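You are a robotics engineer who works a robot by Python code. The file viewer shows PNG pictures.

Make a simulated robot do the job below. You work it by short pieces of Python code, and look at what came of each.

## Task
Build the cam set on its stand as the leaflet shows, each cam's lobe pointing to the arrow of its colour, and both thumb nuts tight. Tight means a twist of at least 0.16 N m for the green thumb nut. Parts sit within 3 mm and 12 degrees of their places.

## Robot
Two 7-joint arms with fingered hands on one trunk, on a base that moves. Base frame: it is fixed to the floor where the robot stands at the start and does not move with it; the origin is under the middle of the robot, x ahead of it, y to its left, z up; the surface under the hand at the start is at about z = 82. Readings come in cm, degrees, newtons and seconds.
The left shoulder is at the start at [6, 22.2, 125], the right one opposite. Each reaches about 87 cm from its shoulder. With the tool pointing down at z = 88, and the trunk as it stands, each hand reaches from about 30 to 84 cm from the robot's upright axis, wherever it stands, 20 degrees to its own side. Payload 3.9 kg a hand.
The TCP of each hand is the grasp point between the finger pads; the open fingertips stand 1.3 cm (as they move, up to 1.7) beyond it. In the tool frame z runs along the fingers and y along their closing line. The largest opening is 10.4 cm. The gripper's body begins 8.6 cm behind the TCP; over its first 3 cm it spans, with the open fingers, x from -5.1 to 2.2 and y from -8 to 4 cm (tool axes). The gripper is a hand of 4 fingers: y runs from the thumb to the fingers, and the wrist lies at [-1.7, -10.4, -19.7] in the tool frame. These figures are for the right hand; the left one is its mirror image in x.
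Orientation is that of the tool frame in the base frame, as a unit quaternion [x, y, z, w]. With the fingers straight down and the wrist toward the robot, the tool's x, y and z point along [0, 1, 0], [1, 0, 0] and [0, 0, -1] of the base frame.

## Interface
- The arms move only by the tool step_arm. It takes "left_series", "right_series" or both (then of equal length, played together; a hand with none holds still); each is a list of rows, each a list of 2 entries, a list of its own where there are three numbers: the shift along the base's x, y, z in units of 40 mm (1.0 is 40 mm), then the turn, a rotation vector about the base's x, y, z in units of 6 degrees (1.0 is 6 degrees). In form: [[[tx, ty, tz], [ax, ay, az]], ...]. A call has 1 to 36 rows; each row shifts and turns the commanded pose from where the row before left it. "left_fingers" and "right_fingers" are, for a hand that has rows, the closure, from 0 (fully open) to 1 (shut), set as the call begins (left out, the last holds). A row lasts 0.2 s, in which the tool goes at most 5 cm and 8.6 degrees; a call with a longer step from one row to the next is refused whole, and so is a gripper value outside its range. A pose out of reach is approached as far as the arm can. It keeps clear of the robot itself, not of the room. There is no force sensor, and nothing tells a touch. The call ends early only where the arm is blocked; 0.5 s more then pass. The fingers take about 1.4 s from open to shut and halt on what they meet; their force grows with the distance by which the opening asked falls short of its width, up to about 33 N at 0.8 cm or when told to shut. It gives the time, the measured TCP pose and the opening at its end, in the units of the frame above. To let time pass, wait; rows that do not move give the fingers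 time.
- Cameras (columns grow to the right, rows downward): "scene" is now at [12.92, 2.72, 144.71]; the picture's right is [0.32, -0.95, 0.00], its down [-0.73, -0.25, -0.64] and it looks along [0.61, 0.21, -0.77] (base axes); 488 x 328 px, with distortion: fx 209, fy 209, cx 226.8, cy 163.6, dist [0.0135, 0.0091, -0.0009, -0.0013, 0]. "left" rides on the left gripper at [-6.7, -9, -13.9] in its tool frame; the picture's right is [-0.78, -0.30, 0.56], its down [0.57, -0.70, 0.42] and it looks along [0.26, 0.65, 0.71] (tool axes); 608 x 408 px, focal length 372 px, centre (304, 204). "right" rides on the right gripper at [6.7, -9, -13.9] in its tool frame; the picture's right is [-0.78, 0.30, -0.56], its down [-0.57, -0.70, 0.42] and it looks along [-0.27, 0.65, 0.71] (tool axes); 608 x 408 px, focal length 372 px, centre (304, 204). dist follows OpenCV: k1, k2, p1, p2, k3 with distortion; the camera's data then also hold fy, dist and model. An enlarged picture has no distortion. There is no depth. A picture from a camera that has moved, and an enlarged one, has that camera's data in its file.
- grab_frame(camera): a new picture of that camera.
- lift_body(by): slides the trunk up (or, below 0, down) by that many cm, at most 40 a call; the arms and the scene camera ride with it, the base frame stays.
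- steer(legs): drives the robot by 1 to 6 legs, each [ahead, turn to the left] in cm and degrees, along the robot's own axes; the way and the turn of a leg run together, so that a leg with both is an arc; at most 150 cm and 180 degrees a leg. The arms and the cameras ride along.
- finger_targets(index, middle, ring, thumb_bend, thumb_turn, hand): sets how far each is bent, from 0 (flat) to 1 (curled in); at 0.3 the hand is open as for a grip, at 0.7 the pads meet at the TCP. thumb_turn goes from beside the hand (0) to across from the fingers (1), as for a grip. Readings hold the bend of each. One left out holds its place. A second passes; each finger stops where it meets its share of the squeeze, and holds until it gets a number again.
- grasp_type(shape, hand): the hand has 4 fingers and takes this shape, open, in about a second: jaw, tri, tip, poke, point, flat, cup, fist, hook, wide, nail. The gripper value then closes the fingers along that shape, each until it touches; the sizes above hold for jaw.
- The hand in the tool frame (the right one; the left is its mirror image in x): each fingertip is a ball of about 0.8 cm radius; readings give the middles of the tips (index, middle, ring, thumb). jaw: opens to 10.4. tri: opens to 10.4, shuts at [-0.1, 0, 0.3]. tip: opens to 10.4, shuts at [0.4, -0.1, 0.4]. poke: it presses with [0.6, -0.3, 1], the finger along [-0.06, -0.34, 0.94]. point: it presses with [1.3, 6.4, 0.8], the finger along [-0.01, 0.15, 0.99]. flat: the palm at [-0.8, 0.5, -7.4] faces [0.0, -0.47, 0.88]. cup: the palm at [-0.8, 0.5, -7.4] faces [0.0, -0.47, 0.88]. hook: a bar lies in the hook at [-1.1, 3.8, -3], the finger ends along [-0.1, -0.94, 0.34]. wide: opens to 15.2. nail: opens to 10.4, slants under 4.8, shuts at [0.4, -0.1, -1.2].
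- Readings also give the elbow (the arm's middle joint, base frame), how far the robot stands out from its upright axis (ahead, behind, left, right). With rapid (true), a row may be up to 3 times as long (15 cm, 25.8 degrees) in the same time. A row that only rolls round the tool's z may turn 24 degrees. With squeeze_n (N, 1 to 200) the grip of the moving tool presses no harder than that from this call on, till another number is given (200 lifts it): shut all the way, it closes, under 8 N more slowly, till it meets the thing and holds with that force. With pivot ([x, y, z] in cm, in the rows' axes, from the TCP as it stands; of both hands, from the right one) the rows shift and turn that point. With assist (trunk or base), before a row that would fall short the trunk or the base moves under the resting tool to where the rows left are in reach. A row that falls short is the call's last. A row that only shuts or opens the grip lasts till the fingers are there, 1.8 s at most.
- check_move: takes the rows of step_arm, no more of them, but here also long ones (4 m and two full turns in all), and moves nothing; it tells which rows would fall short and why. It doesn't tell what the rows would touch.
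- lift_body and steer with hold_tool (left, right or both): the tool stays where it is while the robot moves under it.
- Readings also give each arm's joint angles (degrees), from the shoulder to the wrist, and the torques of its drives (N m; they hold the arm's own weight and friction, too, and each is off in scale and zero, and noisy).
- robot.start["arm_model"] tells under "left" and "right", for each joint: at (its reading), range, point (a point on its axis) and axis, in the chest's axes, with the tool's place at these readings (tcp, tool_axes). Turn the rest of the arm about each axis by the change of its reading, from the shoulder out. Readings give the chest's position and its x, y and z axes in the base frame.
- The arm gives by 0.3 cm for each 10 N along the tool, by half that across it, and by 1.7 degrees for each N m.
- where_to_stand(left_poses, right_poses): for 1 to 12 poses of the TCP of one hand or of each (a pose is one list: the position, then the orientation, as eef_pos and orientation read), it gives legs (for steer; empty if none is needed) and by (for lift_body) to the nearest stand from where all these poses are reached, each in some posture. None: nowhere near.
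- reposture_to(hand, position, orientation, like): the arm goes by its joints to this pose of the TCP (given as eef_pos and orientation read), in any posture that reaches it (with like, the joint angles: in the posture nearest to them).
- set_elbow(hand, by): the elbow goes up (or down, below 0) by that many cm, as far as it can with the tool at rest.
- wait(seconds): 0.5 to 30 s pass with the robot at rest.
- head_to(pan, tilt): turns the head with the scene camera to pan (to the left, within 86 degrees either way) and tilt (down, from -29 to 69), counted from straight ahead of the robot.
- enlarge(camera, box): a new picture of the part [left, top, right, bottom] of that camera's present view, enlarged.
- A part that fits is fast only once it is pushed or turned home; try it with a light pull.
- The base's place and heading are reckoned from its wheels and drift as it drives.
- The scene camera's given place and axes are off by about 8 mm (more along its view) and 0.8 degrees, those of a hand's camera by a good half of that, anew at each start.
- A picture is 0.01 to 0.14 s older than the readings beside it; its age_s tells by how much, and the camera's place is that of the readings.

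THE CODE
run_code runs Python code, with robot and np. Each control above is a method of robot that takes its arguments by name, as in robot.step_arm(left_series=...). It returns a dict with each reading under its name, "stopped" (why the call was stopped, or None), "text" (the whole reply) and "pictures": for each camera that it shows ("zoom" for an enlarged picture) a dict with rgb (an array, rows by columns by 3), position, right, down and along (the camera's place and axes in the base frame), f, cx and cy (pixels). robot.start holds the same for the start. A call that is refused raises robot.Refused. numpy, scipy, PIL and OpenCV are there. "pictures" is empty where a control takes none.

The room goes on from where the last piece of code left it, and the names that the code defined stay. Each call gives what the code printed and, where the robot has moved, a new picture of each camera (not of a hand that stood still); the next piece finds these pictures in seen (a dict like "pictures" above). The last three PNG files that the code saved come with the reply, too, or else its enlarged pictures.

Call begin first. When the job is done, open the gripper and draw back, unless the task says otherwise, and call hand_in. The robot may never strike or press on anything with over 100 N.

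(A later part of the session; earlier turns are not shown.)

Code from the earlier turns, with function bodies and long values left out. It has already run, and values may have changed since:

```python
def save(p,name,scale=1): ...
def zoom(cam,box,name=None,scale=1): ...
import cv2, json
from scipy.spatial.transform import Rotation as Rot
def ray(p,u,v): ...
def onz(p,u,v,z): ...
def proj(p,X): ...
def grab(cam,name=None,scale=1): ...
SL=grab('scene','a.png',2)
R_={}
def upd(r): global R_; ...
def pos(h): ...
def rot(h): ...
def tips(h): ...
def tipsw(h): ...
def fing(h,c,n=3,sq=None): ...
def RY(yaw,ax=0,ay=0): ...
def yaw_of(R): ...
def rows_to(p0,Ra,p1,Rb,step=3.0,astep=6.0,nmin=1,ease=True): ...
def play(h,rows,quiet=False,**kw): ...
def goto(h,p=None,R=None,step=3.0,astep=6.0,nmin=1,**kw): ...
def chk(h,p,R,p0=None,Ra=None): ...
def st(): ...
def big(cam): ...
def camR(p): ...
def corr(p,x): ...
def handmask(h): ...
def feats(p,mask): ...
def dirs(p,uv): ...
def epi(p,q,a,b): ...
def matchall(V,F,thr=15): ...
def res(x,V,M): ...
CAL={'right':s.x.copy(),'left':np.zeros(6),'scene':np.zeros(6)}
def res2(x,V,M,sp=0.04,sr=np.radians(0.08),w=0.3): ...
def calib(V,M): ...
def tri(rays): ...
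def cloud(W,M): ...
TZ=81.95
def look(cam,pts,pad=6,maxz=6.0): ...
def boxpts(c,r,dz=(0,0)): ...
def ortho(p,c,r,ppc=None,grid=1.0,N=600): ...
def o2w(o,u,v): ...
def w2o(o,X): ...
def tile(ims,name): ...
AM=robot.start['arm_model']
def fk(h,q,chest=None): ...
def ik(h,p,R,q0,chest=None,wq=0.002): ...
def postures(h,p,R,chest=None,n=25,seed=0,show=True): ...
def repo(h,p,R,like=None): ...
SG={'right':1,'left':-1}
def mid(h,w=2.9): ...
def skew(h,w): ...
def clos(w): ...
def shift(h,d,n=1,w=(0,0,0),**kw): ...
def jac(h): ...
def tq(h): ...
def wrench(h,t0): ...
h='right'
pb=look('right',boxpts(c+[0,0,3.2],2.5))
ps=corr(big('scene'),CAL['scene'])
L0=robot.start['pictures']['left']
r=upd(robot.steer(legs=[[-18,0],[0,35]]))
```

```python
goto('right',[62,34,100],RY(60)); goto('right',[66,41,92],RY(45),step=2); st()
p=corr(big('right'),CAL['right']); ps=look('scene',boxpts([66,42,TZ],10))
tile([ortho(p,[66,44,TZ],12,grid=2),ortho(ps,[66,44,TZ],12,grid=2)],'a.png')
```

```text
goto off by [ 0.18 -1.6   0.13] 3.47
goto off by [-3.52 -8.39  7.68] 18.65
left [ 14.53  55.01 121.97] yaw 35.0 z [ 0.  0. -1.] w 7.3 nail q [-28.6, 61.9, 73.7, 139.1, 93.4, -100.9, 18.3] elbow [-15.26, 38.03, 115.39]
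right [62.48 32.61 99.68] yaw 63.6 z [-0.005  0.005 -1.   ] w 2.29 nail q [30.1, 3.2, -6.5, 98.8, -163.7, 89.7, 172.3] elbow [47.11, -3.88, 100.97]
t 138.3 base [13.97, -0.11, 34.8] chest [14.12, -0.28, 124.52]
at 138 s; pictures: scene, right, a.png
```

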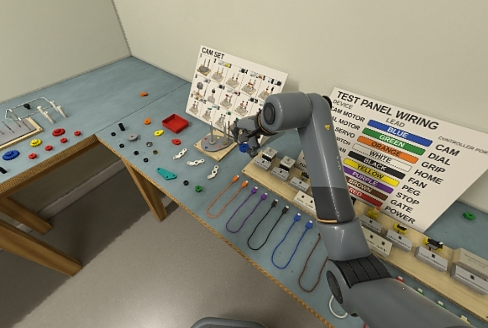

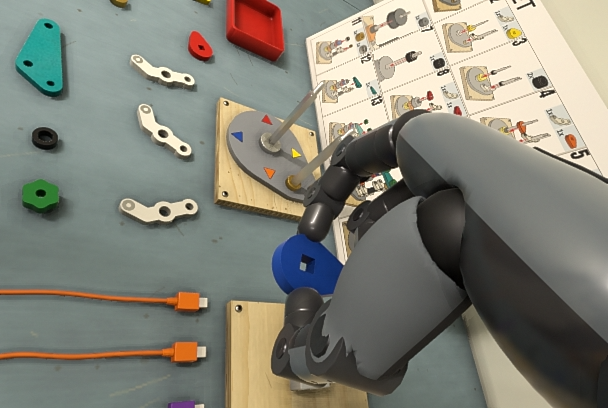

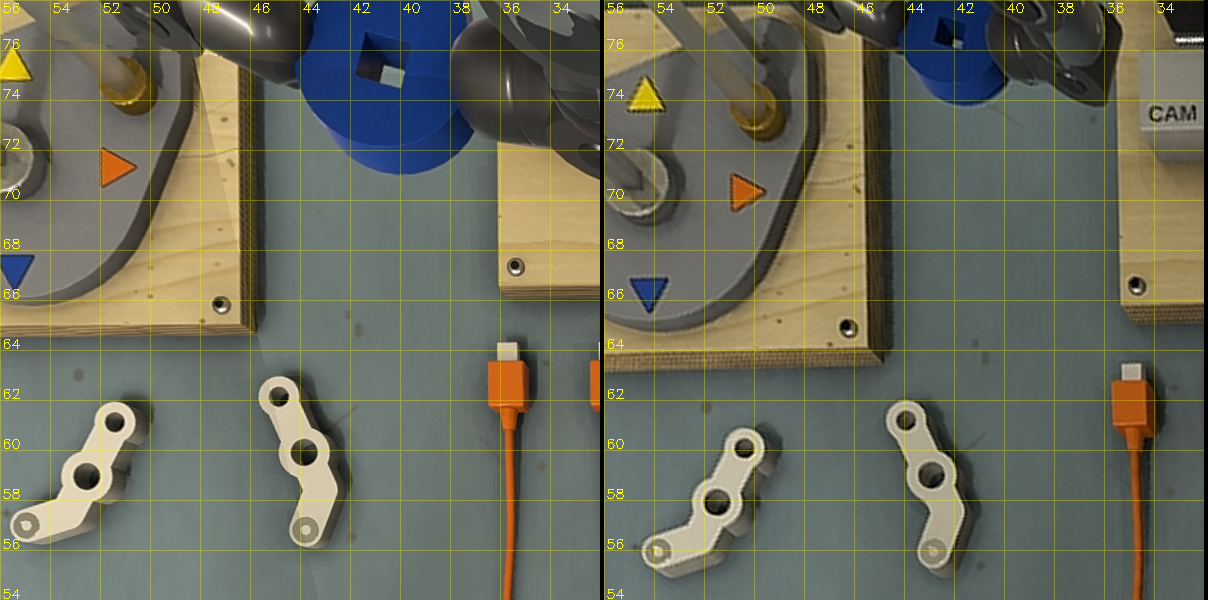

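```python
def predict(h,p,R,q0=None,p0=None,Ra=None,chest=None):
    q=np.array(R_[h+'_joint angles'] if q0 is None else q0,float); rg=np.array(AM[h]['range'])
    if p0 is None: P,T,_,_=fk(h,q,chest); p0,Ra=P,T
    w=(R*Ra.inv()).as_rotvec(); n=int(max(1,np.linalg.norm(p-p0)/3,np.linalg.norm(w)/0.12))+1
    mg=999; ez=999
    for k in range(1,n+1):
        pt=p0+(p-p0)*k/n; Rt=Rot.from_rotvec(w*k/n)*Ra
        for it in range(3):
            P,T,pts,ax=fk(h,q,chest); J=np.vstack([np.cross(ax,P-pts).T,ax.T*20])
            e=np.r_[pt-P,(Rt*T.inv()).as_rotvec()*20]
            q=q+np.degrees(J.T@np.linalg.solve(J@J.T+0.5*np.eye(6),e))
        mg=min(mg,np.minimum(q-rg[:,0],rg[:,1]-q).min()); ez=min(ez,pts[3,2])
    return q,mg,ez,np.linalg.norm(e)
class Off(Exception): pass
def goto(h,p=None,R=None,step=3.0,astep=6.0,nmin=1,force=False,tol=0.6,**kw):
    p=pos(h) if p is None else np.array(p,float); R=rot(h) if R is None else R
    if not force and (np.linalg.norm(p-pos(h))>2 or (R*rot(h).inv()).magnitude()>0.1):
        q,mg,ez,e=predict(h,p,R)
        if mg<-4 or ez<98 or e>0.5: raise Off('preview: q %s margin %.0f elbow z %.0f err %.1f'%(q.round(0),mg,ez,e))
    r=play(h,rows_to(pos(h),rot(h),p,R,step,astep,nmin),**kw)
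    e=np.linalg.norm(pos(h)-p); ea=np.degrees((rot(h)*R.inv()).magnitude())
    if e>tol or ea>2 or r['stopped']: raise Off('goto off by %s %.1f %s'%((pos(h)-p).round(2),ea,r['stopped']))
    return r
print(predict('right',np.array([63,33,100.]),RY(100)))
goto('right',[63,33,100],RY(100),force=True); st()
r=upd(robot.set_elbow(hand='right',by=22)); print(r['stopped']); st()
print(predict('right',np.array([69,41,81.6]),RY(90)))
```

```text
(array([  38.37983473,    6.94525095,   -2.95362383,   81.76217026,
       -140.0779178 ,   91.85574842,  136.92046045]), np.float64(4.834659439065234), np.float64(101.2365786721472), np.float64(0.0003361686354168916))
left [ 14.61  55.04 121.95] yaw 35.0 z [ 0.  0. -1.] w 7.3 nail q [-28.7, 61.7, 73.6, 139.2, 93.3, -100.8, 18.2] elbow [-15.26, 38.03, 115.39]
right [ 63.    33.09 100.09] yaw 99.5 z [-0.002 -0.    -1.   ] w 2.29 nail q [40.0, 14.4, -10.6, 80.9, -131.5, 87.2, 142.0] elbow [53.11, -5.04, 105.34]
t 140.3 base [13.97, -0.11, 34.8] chest [14.2, -0.25, 124.67]
None
left [ 14.65  54.97 122.09] yaw 35.0 z [ 0.  0. -1.] w 7.3 nail q [-28.9, 61.5, 73.6, 139.3, 93.1, -100.6, 18.1] elbow [-15.48, 38.13, 115.72]
right [ 62.9   33.1  100.28] yaw 99.5 z [-0.002  0.002 -1.   ] w 2.27 nail q [81.2, 51.8, -87.5, 81.0, -65.6, 40.4, 149.1] elbow [63.17, -10.21, 127.23]
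t 142.5 base [13.97, -0.11, 34.7] chest [14.17, -0.22, 124.99]
(array([ 65.33881157,  13.80681386, -84.04438552,  23.49500313,
       -55.78184258,  35.8891828 , 123.45116246]), np.float64(21.495003131774702), np.float64(113.59778993990994), np.float64(0.0333304117697734))
at 142 s; pictures: scene, right
```

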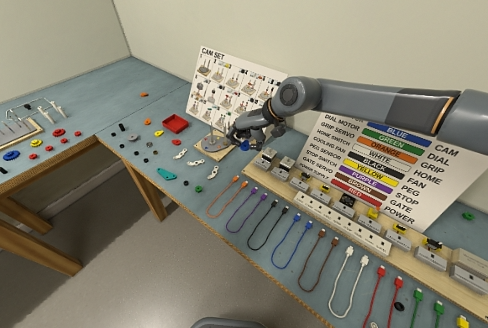

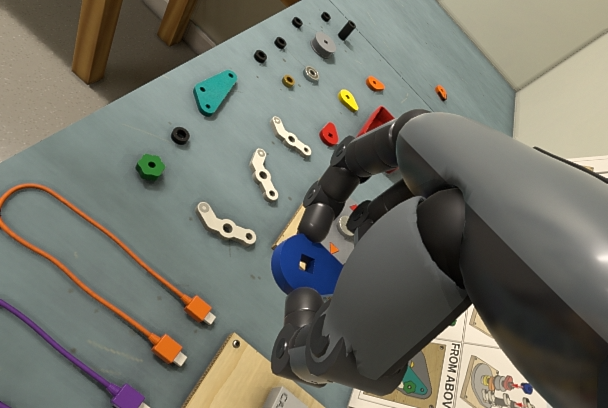

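```python
upd(robot.lift_body(by=-8))
R=RY(90); c=np.array([68.5,40.6,TZ])
goto(h,c-R.apply(mid(h))+[0,0,7],R,step=2)
goto(h,c-R.apply(mid(h))+[0,0,1.0],R,step=1.5); st()
pb2=look('right',boxpts(c+[0,0,1.4],2.5)); tile([pb,pb2],'a.png')
ps=look('scene',boxpts(c,4,(0,6))); save(ps,'b.png',2)
```

```text
left [ 14.42  55.07 113.91] yaw 35.0 z [ 0.001  0.002 -1.   ] w 7.3 nail q [-28.6, 61.8, 73.6, 139.1, 93.3, -100.9, 18.3] elbow [-15.4, 38.35, 107.59]
right [69.01 40.45 83.09] yaw 90.0 z [ 0.006 -0.004 -1.   ] w 2.26 nail q [75.4, 29.1, -88.5, 46.6, -61.4, 37.4, 141.8] elbow [59.86, -0.89, 111.98]
t 147.3 base [13.97, -0.11, 34.8] chest [14.11, -0.26, 116.63]
at 147 s; pictures: scene, right, left, a.png, b.png
```

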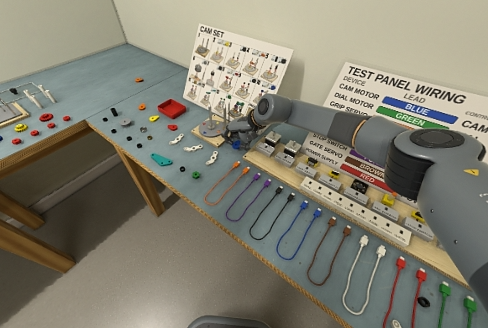

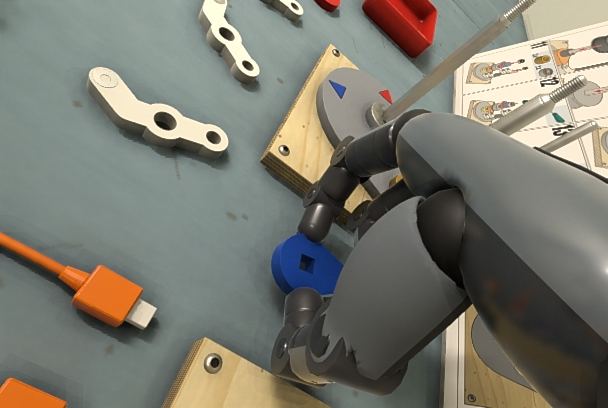

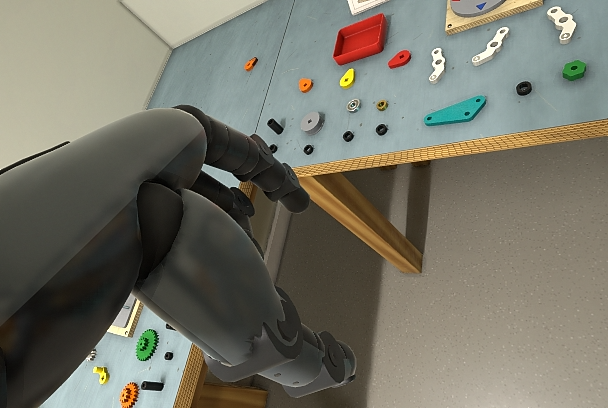

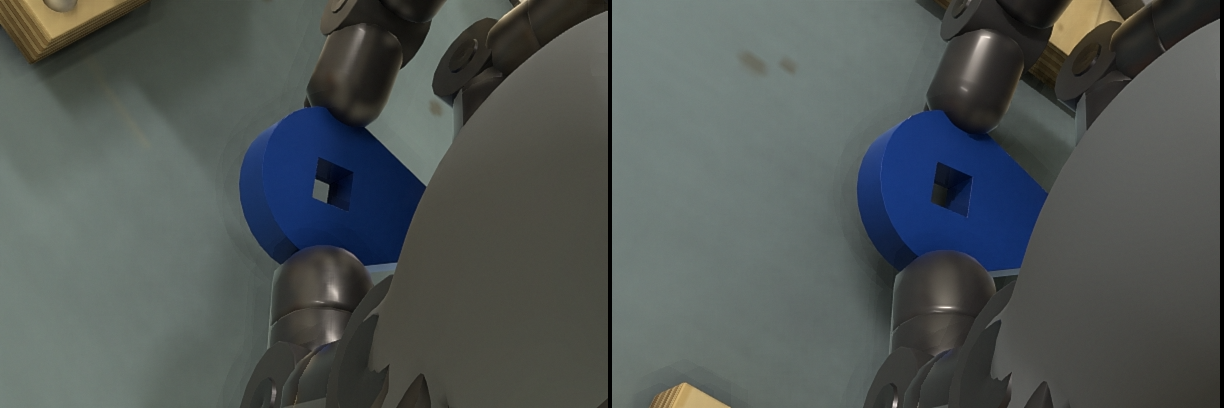

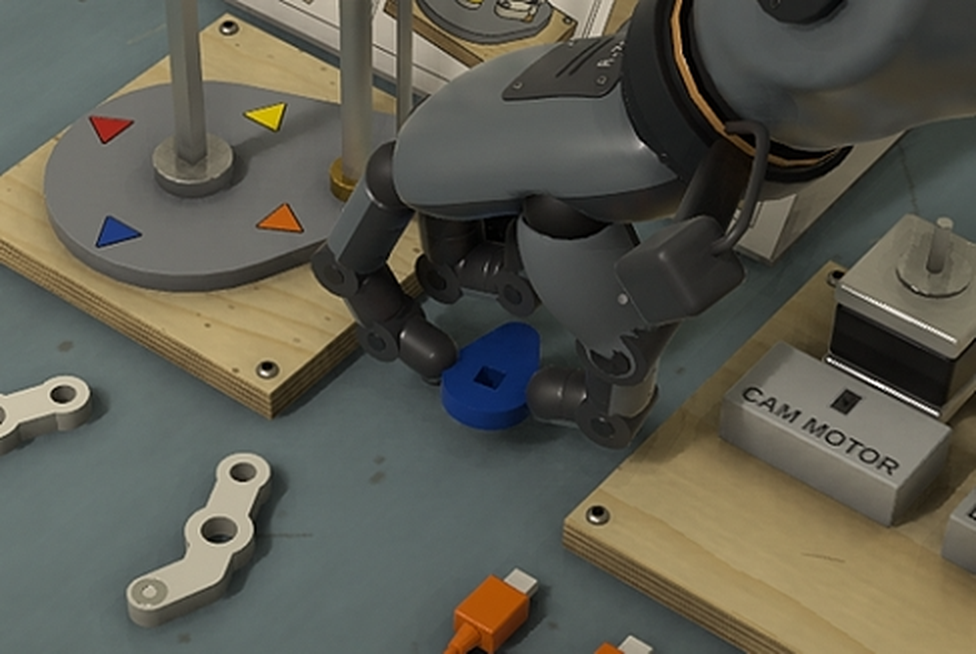

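```python
goto(h,pos(h)+[0,0,4],R,step=2)
c=np.array([54,39.7,TZ])
goto(h,c-R.apply(mid(h))+[0,0,5],R,step=2)
goto(h,c-R.apply(mid(h))+[0,0,1.2],R,step=1.5); st()
ps=look('scene',boxpts(c,4,(0,6))); save(ps,'b.png',2)
```

```text
Traceback (most recent call last):
  File "code32", line 4, in <module>
    goto(h,c-R.apply(mid(h))+[0,0,5],R,step=2)
    ~~~~^^^^^^^^^^^^^^^^^^^^^^^^^^^^^^^^^^^^^^
  File "code30", line 20, in goto
    if mg<-4 or ez<98 or e>0.5: raise Off('preview: q %s margin %.0f elbow z %.0f err %.1f'%(q.round(0),mg,ez,e))
                                ^^^^^^^^^^^^^^^^^^^^^^^^^^^^^^^^^^^^^^^^^^^^^^^^^^^^^^^^^^^^^^^^^^^^^^^^^^^^^^^^^
Off: preview: q [  92.   36. -102.   79.  -80.   28.  184.] margin -12 elbow z 115 err 0.0
at 148 s; pictures: scene, right
```

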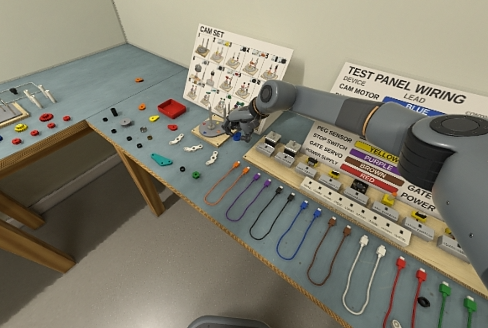

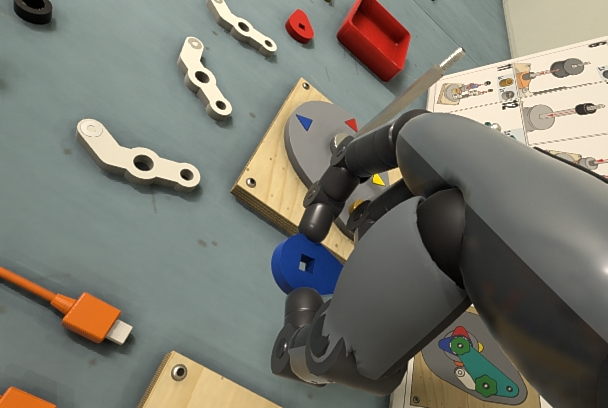

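```python
tgt=c-R.apply(mid(h))+[0,0,-0.35]
for cz,hd in [(116.6,35),(124,35),(130,35),(124,48),(116.6,48)]:
    q,mg,ez,e=predict(h,tgt,RY(90),chest=[14.1,-0.2,cz,hd]); print(cz,hd,q.round(0),round(mg),round(ez),round(e,2))
```

```text
116.6 35 [  88.   32. -104.   75.  -81.   23.  184.] -12 115 0.0
124 35 [  80.   25. -106.   65.  -80.   18.  178.] -6 120 0.0
130 35 [  70.   20. -104.   55.  -76.   16.  167.] 5 121 0.0
124 48 [  85.   41. -115.   80.  -98.   12.  206.] -34 122 0.06
116.6 48 [  90.   50. -111.   89.  -93.   19.  202.] -30 115 0.02
at 148 s; pictures: none, as the robot has not moved
```

```python
def swivel(h,q,chest=None,n=14,d=5.0,show=True):
    rg=np.array(AM[h]['range']); P0,T0,_,_=fk(h,q,chest); out=[]
    for sgn in (-1,1):
        qq=np.array(q,float); prev=None; L=[]
        for k in range(n):
            P,T,pts,ax=fk(h,qq,chest); J=np.vstack([np.cross(ax,P-pts).T,ax.T*20])
            nv=np.linalg.svd(J)[2][-1]
            if prev is None: nv=nv*sgn*np.sign(nv[2])
            elif nv@prev<0: nv=-nv
            prev=nv; qq=qq+nv*d*3
            for it in range(3):
                P,T,pts,ax=fk(h,qq,chest); J=np.vstack([np.cross(ax,P-pts).T,ax.T*20])
                qq=qq+np.degrees(np.linalg.pinv(J)@np.r_[P0-P,(T0*T.inv()).as_rotvec()*20])
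            L.append((qq.copy(),np.minimum(qq-rg[:,0],rg[:,1]-qq).min(),pts[3].copy()))
        out=L[::-1] if sgn<0 else out+L
    if show:
        for qq,mg,e in out[::2]: print(qq.round(0),'margin %.0f'%mg,'elbow',e.round(0))
    return out
q,mg,ez,e=predict(h,tgt,RY(90)); _=swivel(h,q,n=10)
```

```text
[ 103.   26. -131.   90.   24.   -5.   99.] margin 16 elbow [ 58.   3. 124.]
[ 104.   25. -133.   86.    4.   -1.  121.] margin 14 elbow [ 57.   3. 124.]
[ 104.   25. -132.   82.  -17.    3.  141.] margin 15 elbow [ 57.   3. 124.]
[ 101.   26. -128.   78.  -39.    7.  160.] margin 12 elbow [ 58.   3. 123.]
[  97.   28. -119.   76.  -61.   14.  175.] margin -3 elbow [ 59.   2. 122.]
[ 82.  32. -96.  74. -89.  29. 184.] margin -12 elbow [ 61.  -2. 115.]
[  68.   32.  -77.   75. -104.   40.  182.] margin -10 elbow [ 60.  -4. 110.]
[  55.   27.  -58.   75. -118.   51.  176.] margin -4 elbow [ 58.  -5. 104.]
[  43.   18.  -40.   76. -131.   61.  168.] margin 4 elbow [54. -5. 98.]
[  34.    6.  -24.   78. -146.   70.  157.] margin 15 elbow [48. -3. 94.]
at 148 s; pictures: none, as the robot has not moved
```

```python
goto(h,[64,38,90],RY(98),step=2)
r=upd(robot.lift_body(by=12,hold_tool='right')); print(r['stopped']); st()
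R=RY(95); c=np.array([54.2,39.7,TZ])
print(predict(h,c-R.apply(mid(h))+[0,0,5],R), predict(h,c-R.apply(mid(h))+[0,0,-0.4],R))
goto(h,c-R.apply(mid(h))+[0,0,5],R,step=2)
goto(h,c-R.apply(mid(h))+[0,0,1.2],R,step=1.5); st()
ps=look('scene',boxpts(c,4,(0,6))); save(ps,'b.png',2)
```

```text
None
left [ 14.47  54.98 125.95] yaw 35.0 z [ 0.001  0.002 -1.   ] w 7.3 nail q [-28.6, 61.5, 73.4, 139.2, 93.1, -100.8, 18.1] elbow [-15.37, 38.61, 119.48]
right [63.93 38.   89.92] yaw 97.9 z [-0.002  0.002 -1.   ] w 2.26 nail q [69.6, 31.3, -89.2, 55.3, -62.2, 33.0, 135.5] elbow [59.84, -3.33, 121.96]
t 152.0 base [13.97, -0.11, 34.8] chest [14.09, -0.23, 128.66]
(array([  76.47331646,   26.44953565, -101.93462476,   64.43865394,
        -73.62371353,   21.14577186,  163.13939958]), np.float64(8.860600420132016), np.float64(121.96479449337454), np.float64(0.0016726100393216925)) (array([  68.69502092,   21.16857798, -100.20847069,   55.16316582,
        -70.86692323,   19.46727865,  153.70475282]), np.float64(18.2952471799197), np.float64(119.09182066308847), np.float64(0.0005537417776507448))
left [ 14.47  55.01 126.  ] yaw 35.0 z [ 0.001  0.002 -1.   ] w 7.3 nail q [-28.5, 61.6, 73.4, 139.2, 93.1, -100.9, 18.2] elbow [-15.37, 38.61, 119.48]
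right [54.75 39.78 83.29] yaw 94.6 z [ 0.  0. -1.] w 2.28 nail q [71.3, 23.1, -101.2, 58.6, -72.2, 19.6, 157.8] elbow [58.42, 0.31, 120.5]
t 154.7 base [13.97, -0.11, 34.8] chest [14.09, -0.21, 128.66]
at 155 s; pictures: scene, right, left, b.png
```

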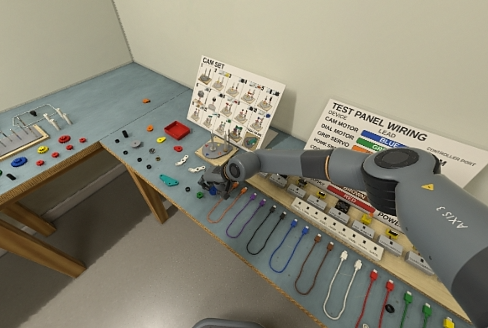

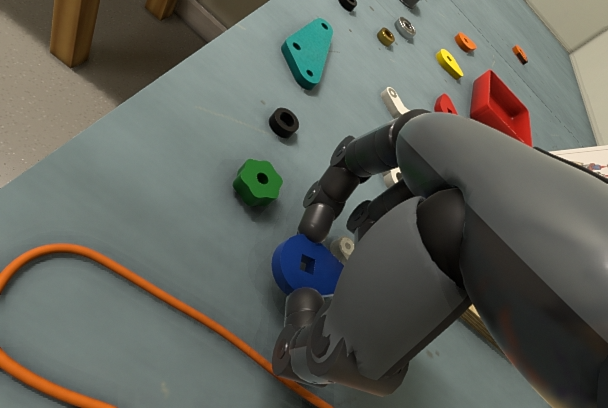

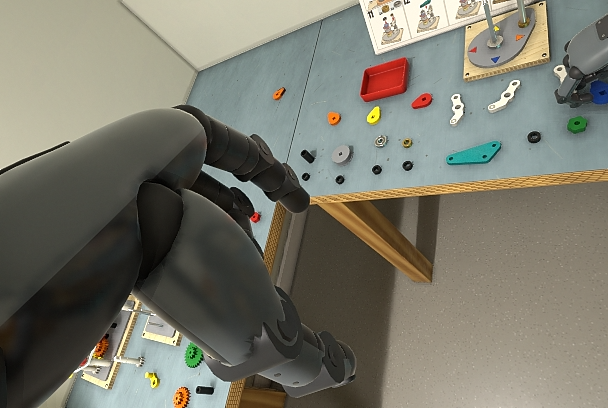

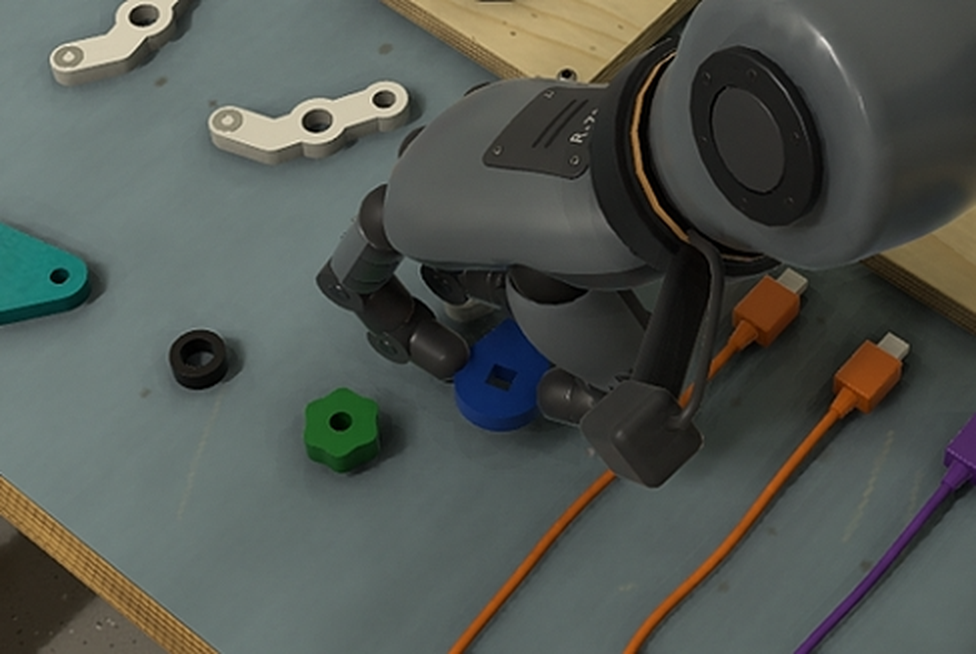

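```python
shift(h,[0,0,82.0-pos(h)[2]],3); print(pos(h))
shift(h,[0,0,81.63-pos(h)[2]],2); print(pos(h),R_['right_grip_width'])
fing(h,clos(3.7),3); print(pos(h),R_['right_grip_width'],tips(h)[[0,3]])
shift(h,[0,0,4],4)
ps=look('scene',boxpts(c,4,(0,6))); save(ps,'b.png',2)
goto(h,[58,34,100],RY(110),step=2.5); st()
```

```text
[54.78 39.78 81.79]
[54.88 39.88 81.77] 2.28
[54.87 39.88 81.76] 3.73 [[ 1.05  2.64 -1.13]
 [-0.03 -2.8  -1.29]]
left [ 14.51  55.08 126.02] yaw 35.0 z [ 0.001  0.002 -1.   ] w 7.3 nail q [-28.5, 61.6, 73.4, 139.2, 93.1, -100.9, 18.2] elbow [-15.37, 38.61, 119.48]
right [58.04 33.93 99.91] yaw 110.4 z [-0.008  0.001 -1.   ] w 3.73 nail q [78.2, 46.6, -89.3, 80.8, -62.4, 38.7, 138.2] elbow [62.66, -8.38, 128.51]
t 161.4 base [13.97, -0.11, 34.8] chest [14.09, -0.24, 128.66]
at 161 s; pictures: scene, right, b.png
```

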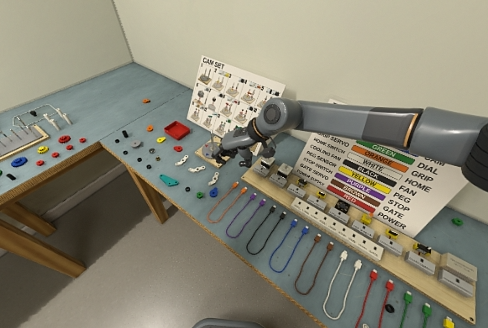

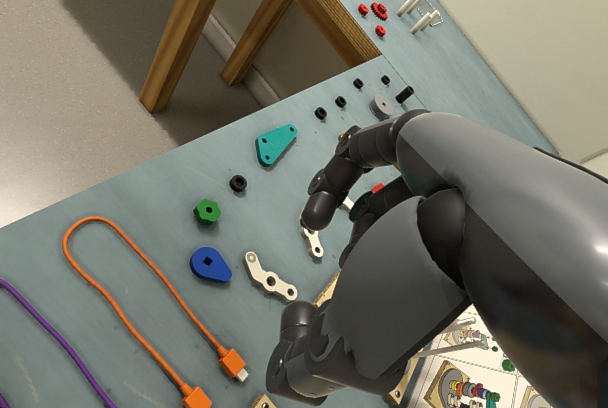

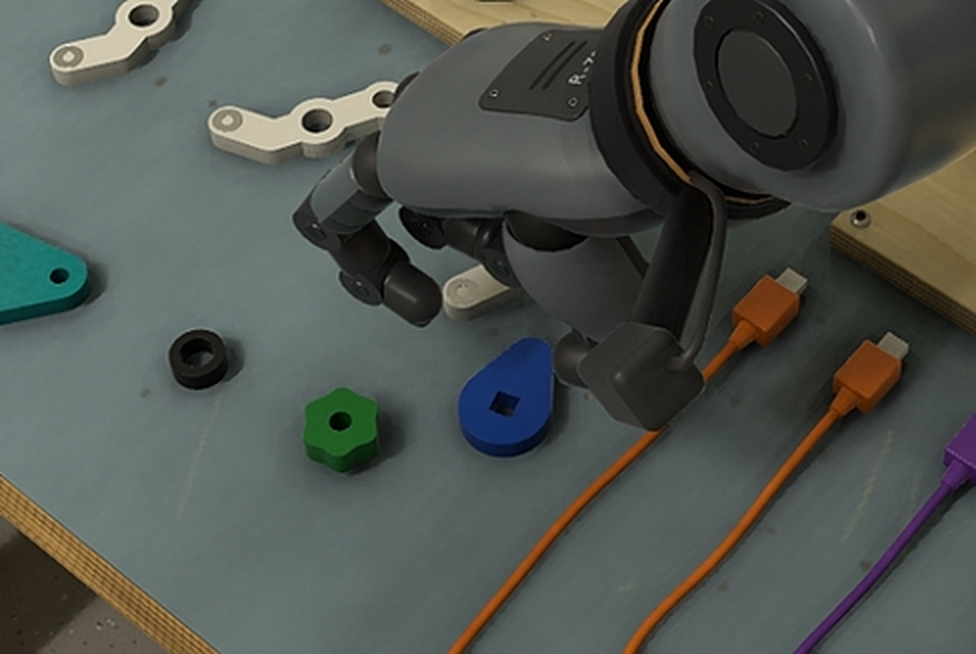

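```python
goto(h,[60.5,3.2,106],RY(125))
r=upd(robot.steer(legs=[[0,-35],[18,0]])); print(r['stopped'])
upd(robot.lift_body(by=-5)); upd(robot.head_to(pan=-20,tilt=45))
fing(h,clos(3.6),1)
goto(h,[90,-33,94],RY(90,0,-20)); st()
N1=look('right',boxpts([96.8,-29.4,TZ],3))
goto(h,[94.5,-30.5,88],RY(85,0,-20),step=2)
N2=look('right',boxpts([96.8,-29.4,TZ],3))
tile([ortho(N1,[96.8,-29.4,TZ+1.1],3),ortho(N2,[96.8,-29.4,TZ+1.1],3)],'a.png')
ps=look('scene',boxpts([96.8,-29.4,TZ],6,(0,12))); save(ps,'b.png',2)
```

```text
None
left [ 64.41  44.32 120.92] yaw -0.5 z [ 0.  0. -1.] w 7.3 nail q [-28.5, 61.6, 73.4, 139.2, 93.1, -100.9, 18.2] elbow [30.3, 48.27, 114.57]
right [ 90.19 -32.93  94.07] yaw 90.1 z [ 0.343  0.    -0.939] w 3.63 nail q [52.5, 82.1, -76.1, 80.0, -36.3, 49.9, 63.5] elbow [52.63, -49.08, 123.93]
t 172.8 base [32.03, -0.41, -0.7] chest [32.21, -0.29, 123.77]
at 174 s; pictures: scene, right, left, a.png, b.png
```

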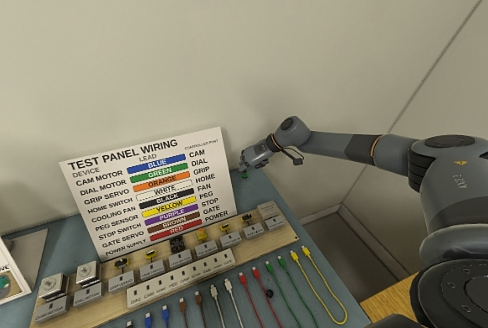

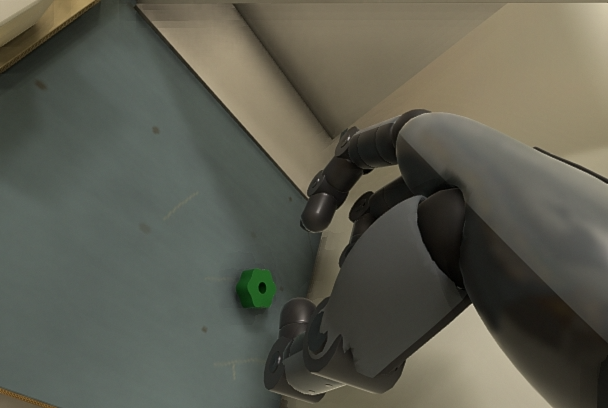

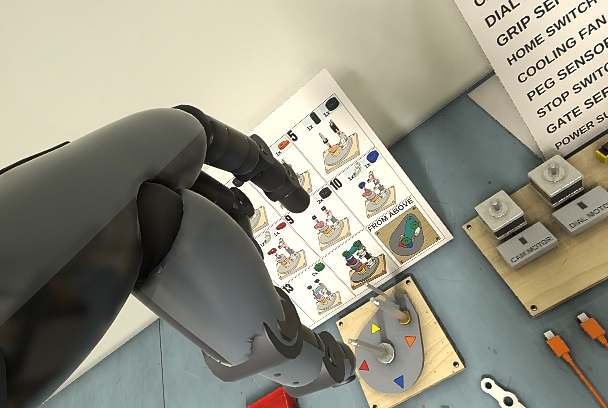

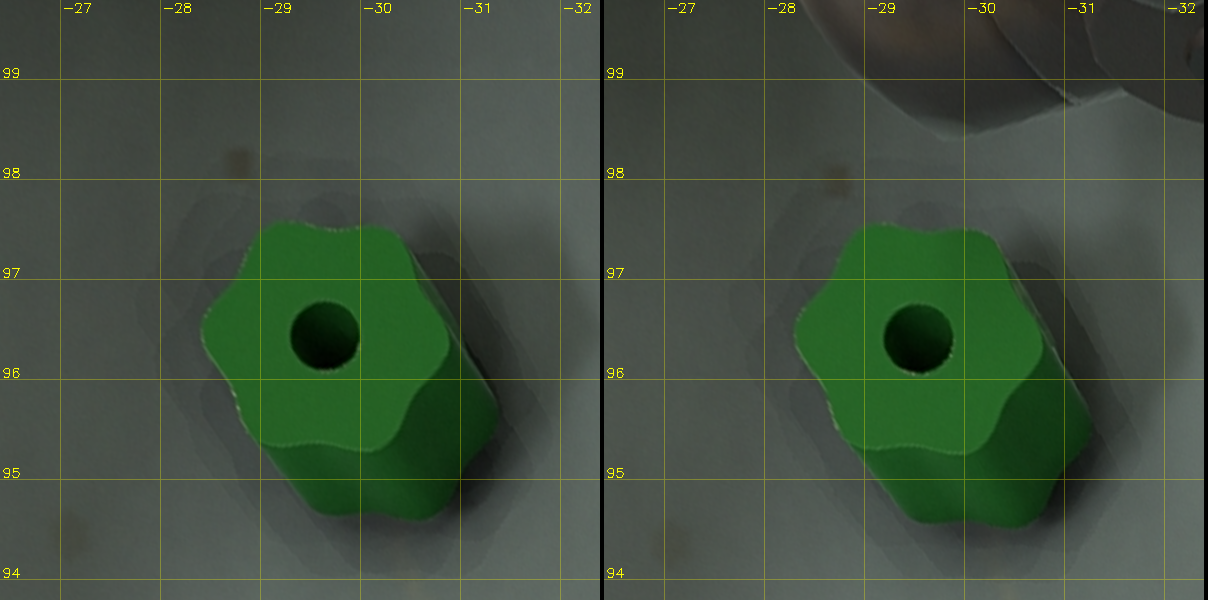

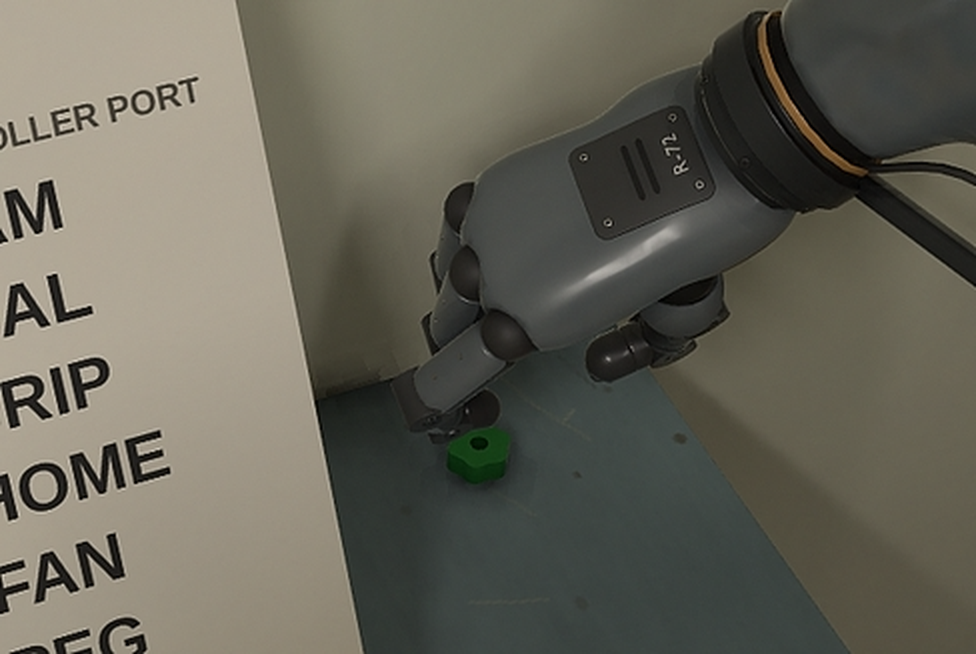

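```python
def RP(h,line,w,tilt=0):
    """hand rotation whose pinch line (thumb->index) has heading `line`, leaned by tilt about that line"""
    ax=np.array([np.cos(np.radians(line)),np.sin(np.radians(line)),0])
    return Rot.from_rotvec(ax*np.radians(tilt))*RY(line-skew(h,w))
def bm(h): return np.array([0.46*SG[h],-0.08,-1.25])
R=RP(h,118,2.0,-18); c=np.array([96.5,-29.52,TZ]); print(R.apply([0,0,1]))
fing(h,clos(3.3),1)
goto(h,c+[-0.5,0,4.5]-R.apply(bm(h)),R,step=1.5)
goto(h,c+[0,0,2.3]-R.apply(bm(h)),R,step=1.0); st(); print(tipsw(h).round(2))
p=look('right',boxpts(c,3.5)); save(p,'a.png',1.5)
ps=look('scene',boxpts(c,6,(0,12))); save(ps,'b.png',2)
```

```text
[ 0.27284581  0.14507469 -0.95105652]
left [ 64.26  44.4  121.04] yaw -0.5 z [ 0.  0. -1.] w 7.3 nail q [-28.5, 61.6, 73.4, 139.2, 93.1, -100.9, 18.2] elbow [30.3, 48.27, 114.57]
right [ 97.14 -29.06  83.19] yaw 105.7 z [ 0.27   0.142 -0.952] w 3.41 nail q [57.2, 39.8, -83.2, 19.0, -30.1, 76.7, 38.2] elbow [64.07, -34.85, 112.85]
t 177.3 base [32.03, -0.41, -0.7] chest [32.23, -0.5, 123.79]
[[ 95.27 -27.13  84.24]
 [ 97.05 -29.85  87.8 ]
 [ 98.63 -29.73  89.12]
 [ 97.47 -31.69  84.33]]
at 177 s; pictures: scene, right, a.png, b.png
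```

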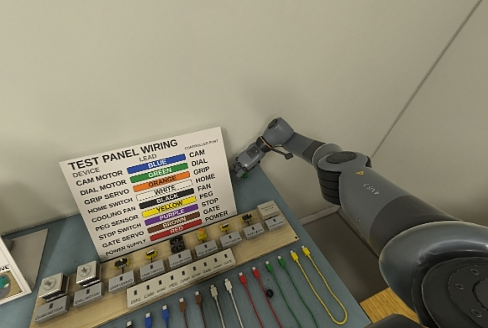

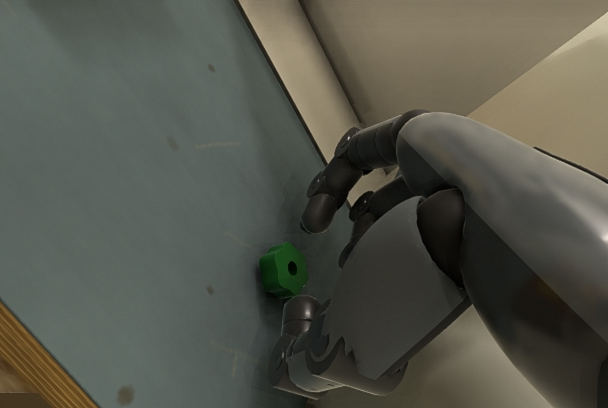

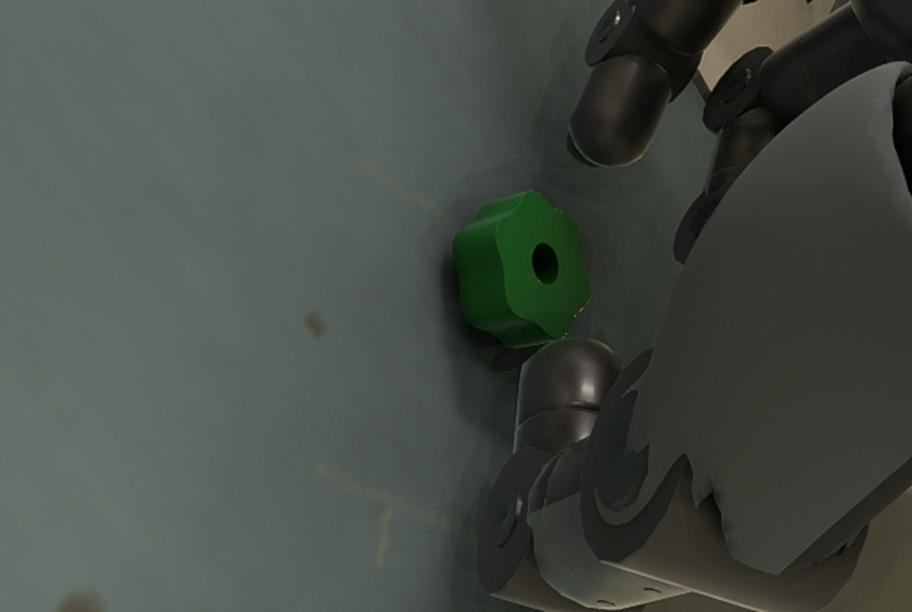

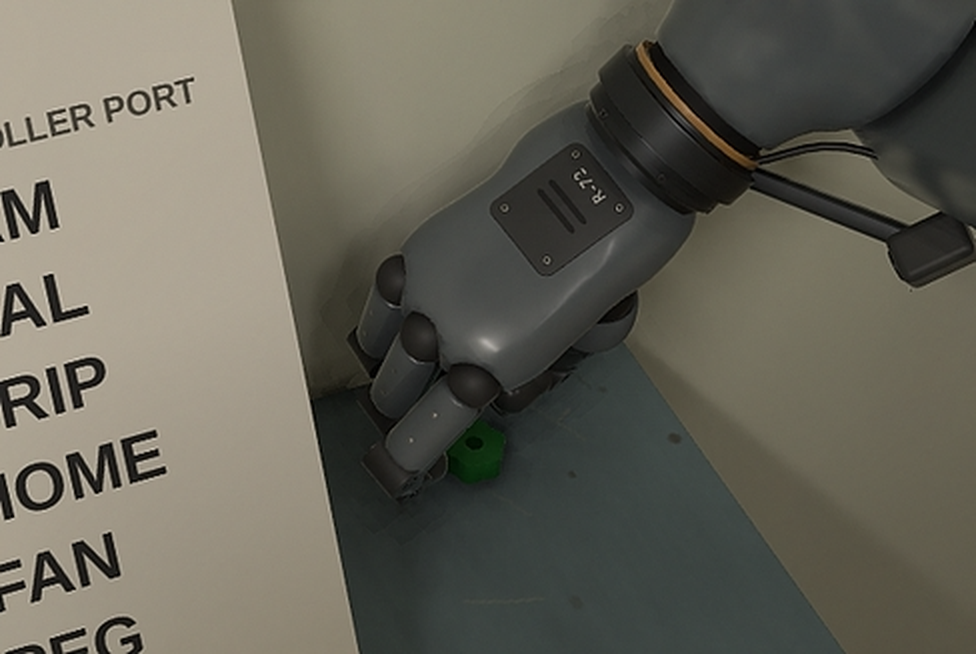

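```python
r=upd(robot.lift_body(by=-6,hold_tool='right')); print(r['stopped']); st()
def overlay(p,h,extra=(),scale=1.5):
    im=cv2.resize(np.asarray(p['rgb']),None,fx=scale,fy=scale,interpolation=cv2.INTER_CUBIC)
    for X in tipsw(h)[[0,3]]:
        uv=proj(p,X)*scale; rr=p['f']*0.8/((X-p['position'])@p['along'])*scale
        cv2.circle(im,(int(uv[0]),int(uv[1])),int(rr),(255,255,0),1)
    for X in extra:
        uv=proj(p,X)*scale; cv2.drawMarker(im,(int(uv[0]),int(uv[1])),(255,0,0),0,10)
    return im
p=look('right',boxpts(c,3.0)); tile([overlay(p,h,[c+[0,0,1.0]],2)],'a.png'); print(tipsw(h)[[0,3]].mean(0))
```

```text
None
left [ 64.44  44.49 115.08] yaw -0.5 z [ 0.  0. -1.] w 7.3 nail q [-28.8, 61.4, 73.3, 139.3, 93.0, -100.6, 18.0] elbow [30.2, 48.34, 108.7]
right [ 97.12 -29.19  83.3 ] yaw 105.7 z [ 0.27   0.142 -0.952] w 3.41 nail q [60.8, 51.5, -83.5, 36.8, -31.2, 73.4, 45.7] elbow [63.12, -39.5, 111.51]
t 178.9 base [32.03, -0.41, -0.7] chest [32.22, -0.29, 117.9]
[ 96.35369773 -29.53820415  84.39580322]
at 179 s; pictures: scene, left, a.png
```

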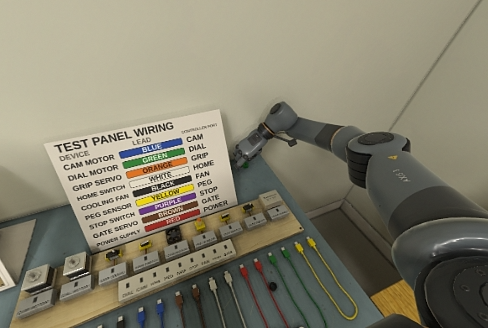

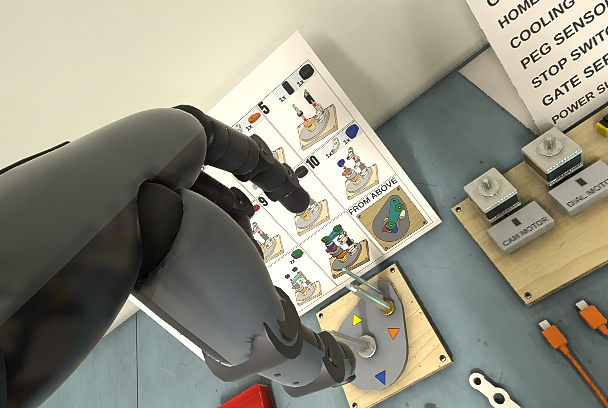

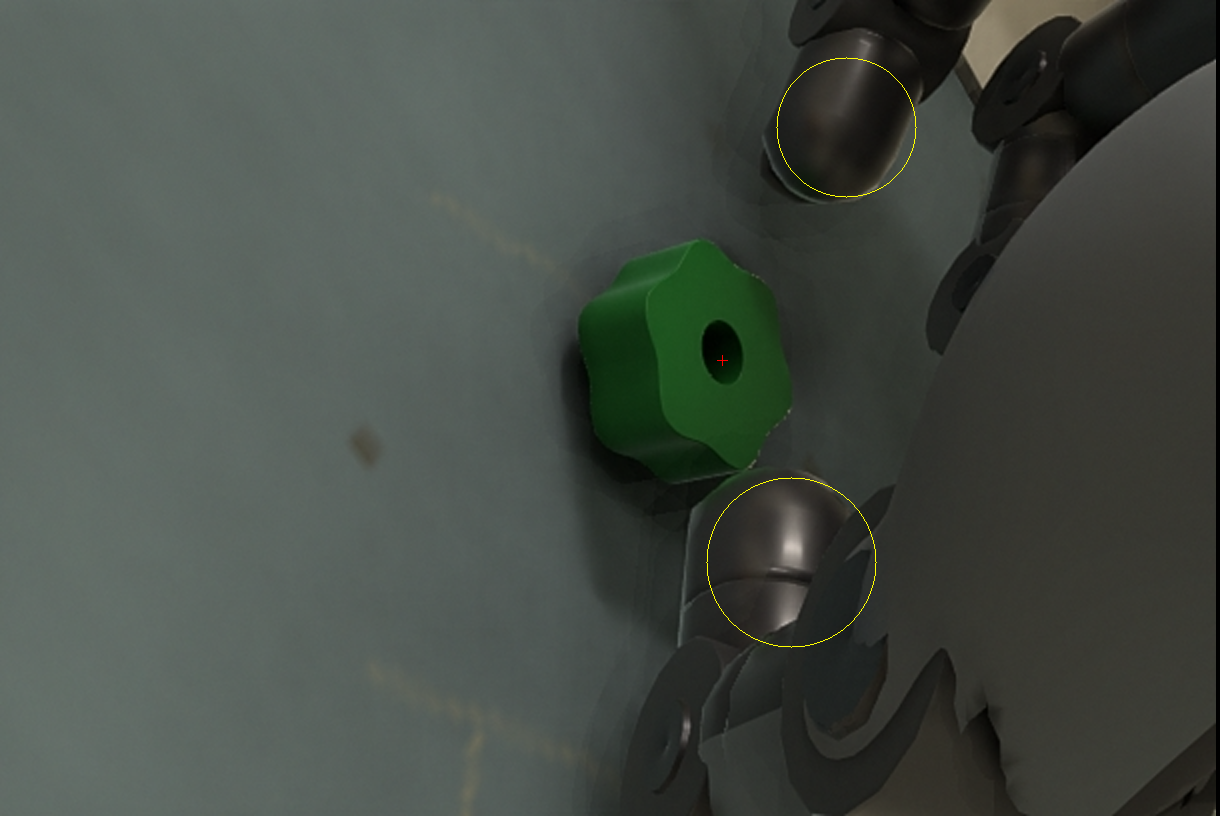

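```python
shift(h,[0.22,0.1,-0.9],2); print(tipsw(h)[[0,3]].mean(0))
m=tipsw(h)[[0,3]].mean(0); shift(h,[0,0,TZ+0.98-m[2]],2); print(tipsw(h)[[0,3]].mean(0),R_['right_grip_width'])
pa=look('right',boxpts(c,2.2))
fing(h,1.0,1,sq=5); fing(h,1.0,4); print(pos(h),tips(h)[[0,3]].tolist(),R_['right_grip_width'])
pb=look('right',boxpts(c,2.2))
shift(h,[-0.4,0,3.2],4); print(pos(h),tips(h)[[0,3]].tolist(),R_['right_grip_width'])
pc=look('right',boxpts(c+[-.4,0,3.2],2.2)); tile([pa,pb,pc],'a.png')
```

```text
[ 96.50369773 -29.36820415  83.23580322]
[ 96.50369773 -29.39820415  83.05580322] 3.41
[ 97.26 -29.02  81.95] [[1.01, 1.61, -1.21], [-0.01, -1.84, -1.45]] 1.94
[ 96.94 -29.09  85.02] [[1.01, 1.61, -1.21], [-0.01, -1.84, -1.45]] 1.94
at 184 s; pictures: scene, right, a.png
```

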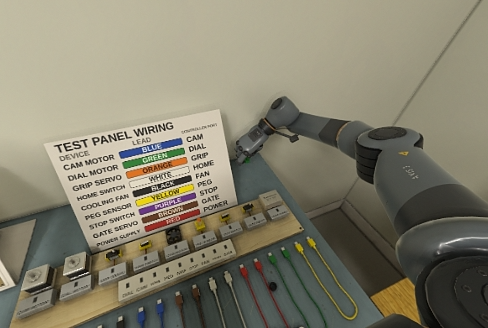

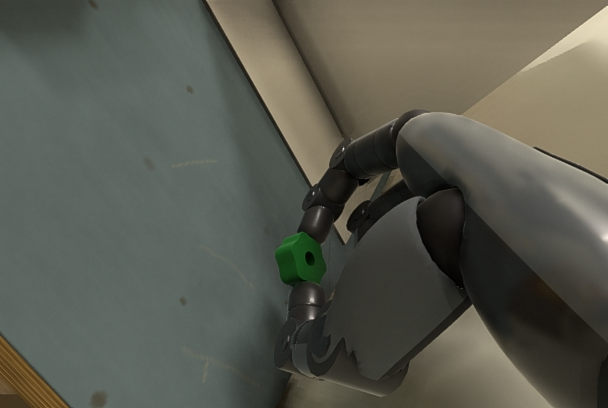

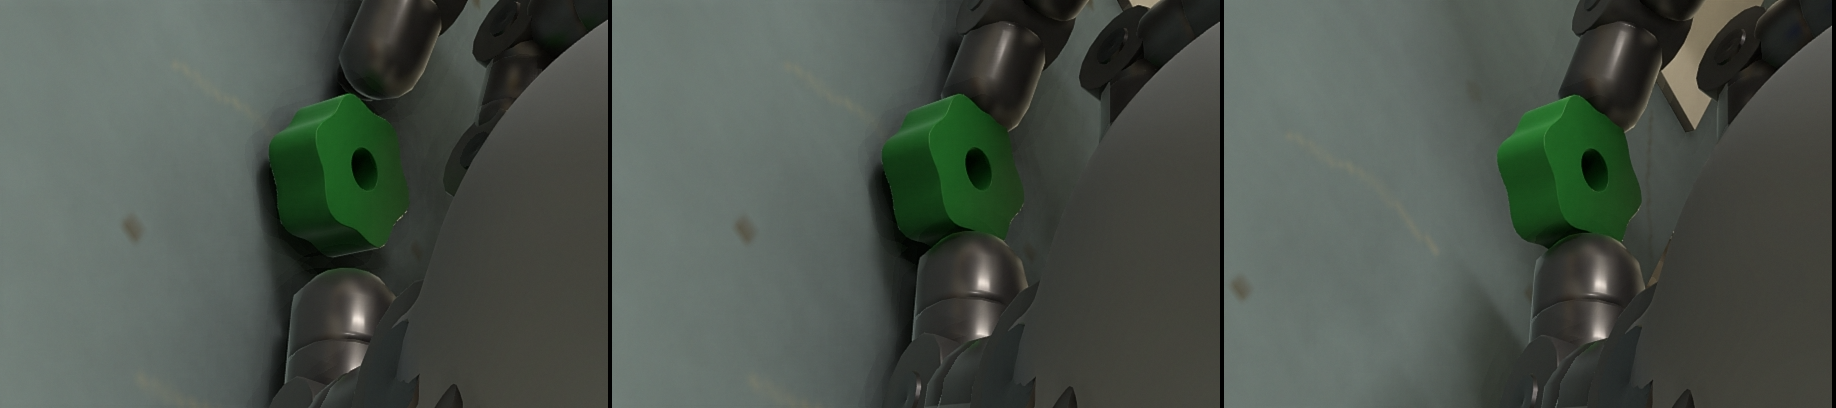

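```python
goto(h,[90,-31,93],step=2); goto(h,[74,-24,102])
upd(robot.lift_body(by=5))
r=upd(robot.steer(legs=[[-18,0],[0,35]])); print(r['stopped'])
upd(robot.head_to(pan=5,tilt=50))
R=RP(h,128,2.0,-18); c=np.array([67.5,40.7,TZ])
goto(h,[64,36,100],R); st()
goto(h,c+[0,0,7]-R.apply(bm(h)),R,step=2); st()
p=corr(big('right'),CAL['right']); tile([ortho(p,[66,42,TZ],8,grid=2)],'a.png')
```

```text
None
left [ 15.04  54.95 119.86] yaw 34.3 z [-0.001 -0.002 -1.   ] w 7.3 nail q [-28.8, 61.0, 73.0, 139.6, 92.6, -100.5, 18.0] elbow [-15.03, 38.75, 113.61]
right [ 64.02  36.02 100.01] yaw 115.8 z [ 0.243  0.192 -0.951] w 1.91 nail q [81.4, 49.8, -86.4, 80.9, -66.4, 33.4, 127.7] elbow [62.48, -9.8, 125.24]
t 196.5 base [13.98, -0.37, 34.2] chest [14.14, -0.44, 123.17]
left [ 15.02  54.86 119.91] yaw 34.3 z [-0.001 -0.002 -1.   ] w 7.3 nail q [-28.8, 61.0, 73.0, 139.6, 92.6, -100.5, 18.0] elbow [-15.03, 38.75, 113.61]
right [68.07 41.36 87.85] yaw 116.0 z [ 0.243  0.19  -0.951] w 1.91 nail q [68.6, 28.2, -81.9, 49.0, -58.6, 33.2, 103.5] elbow [59.3, -2.72, 115.38]
t 198.5 base [13.98, -0.37, 34.2] chest [14.14, -0.41, 123.17]
at 198 s; pictures: scene, right, left, a.png
```

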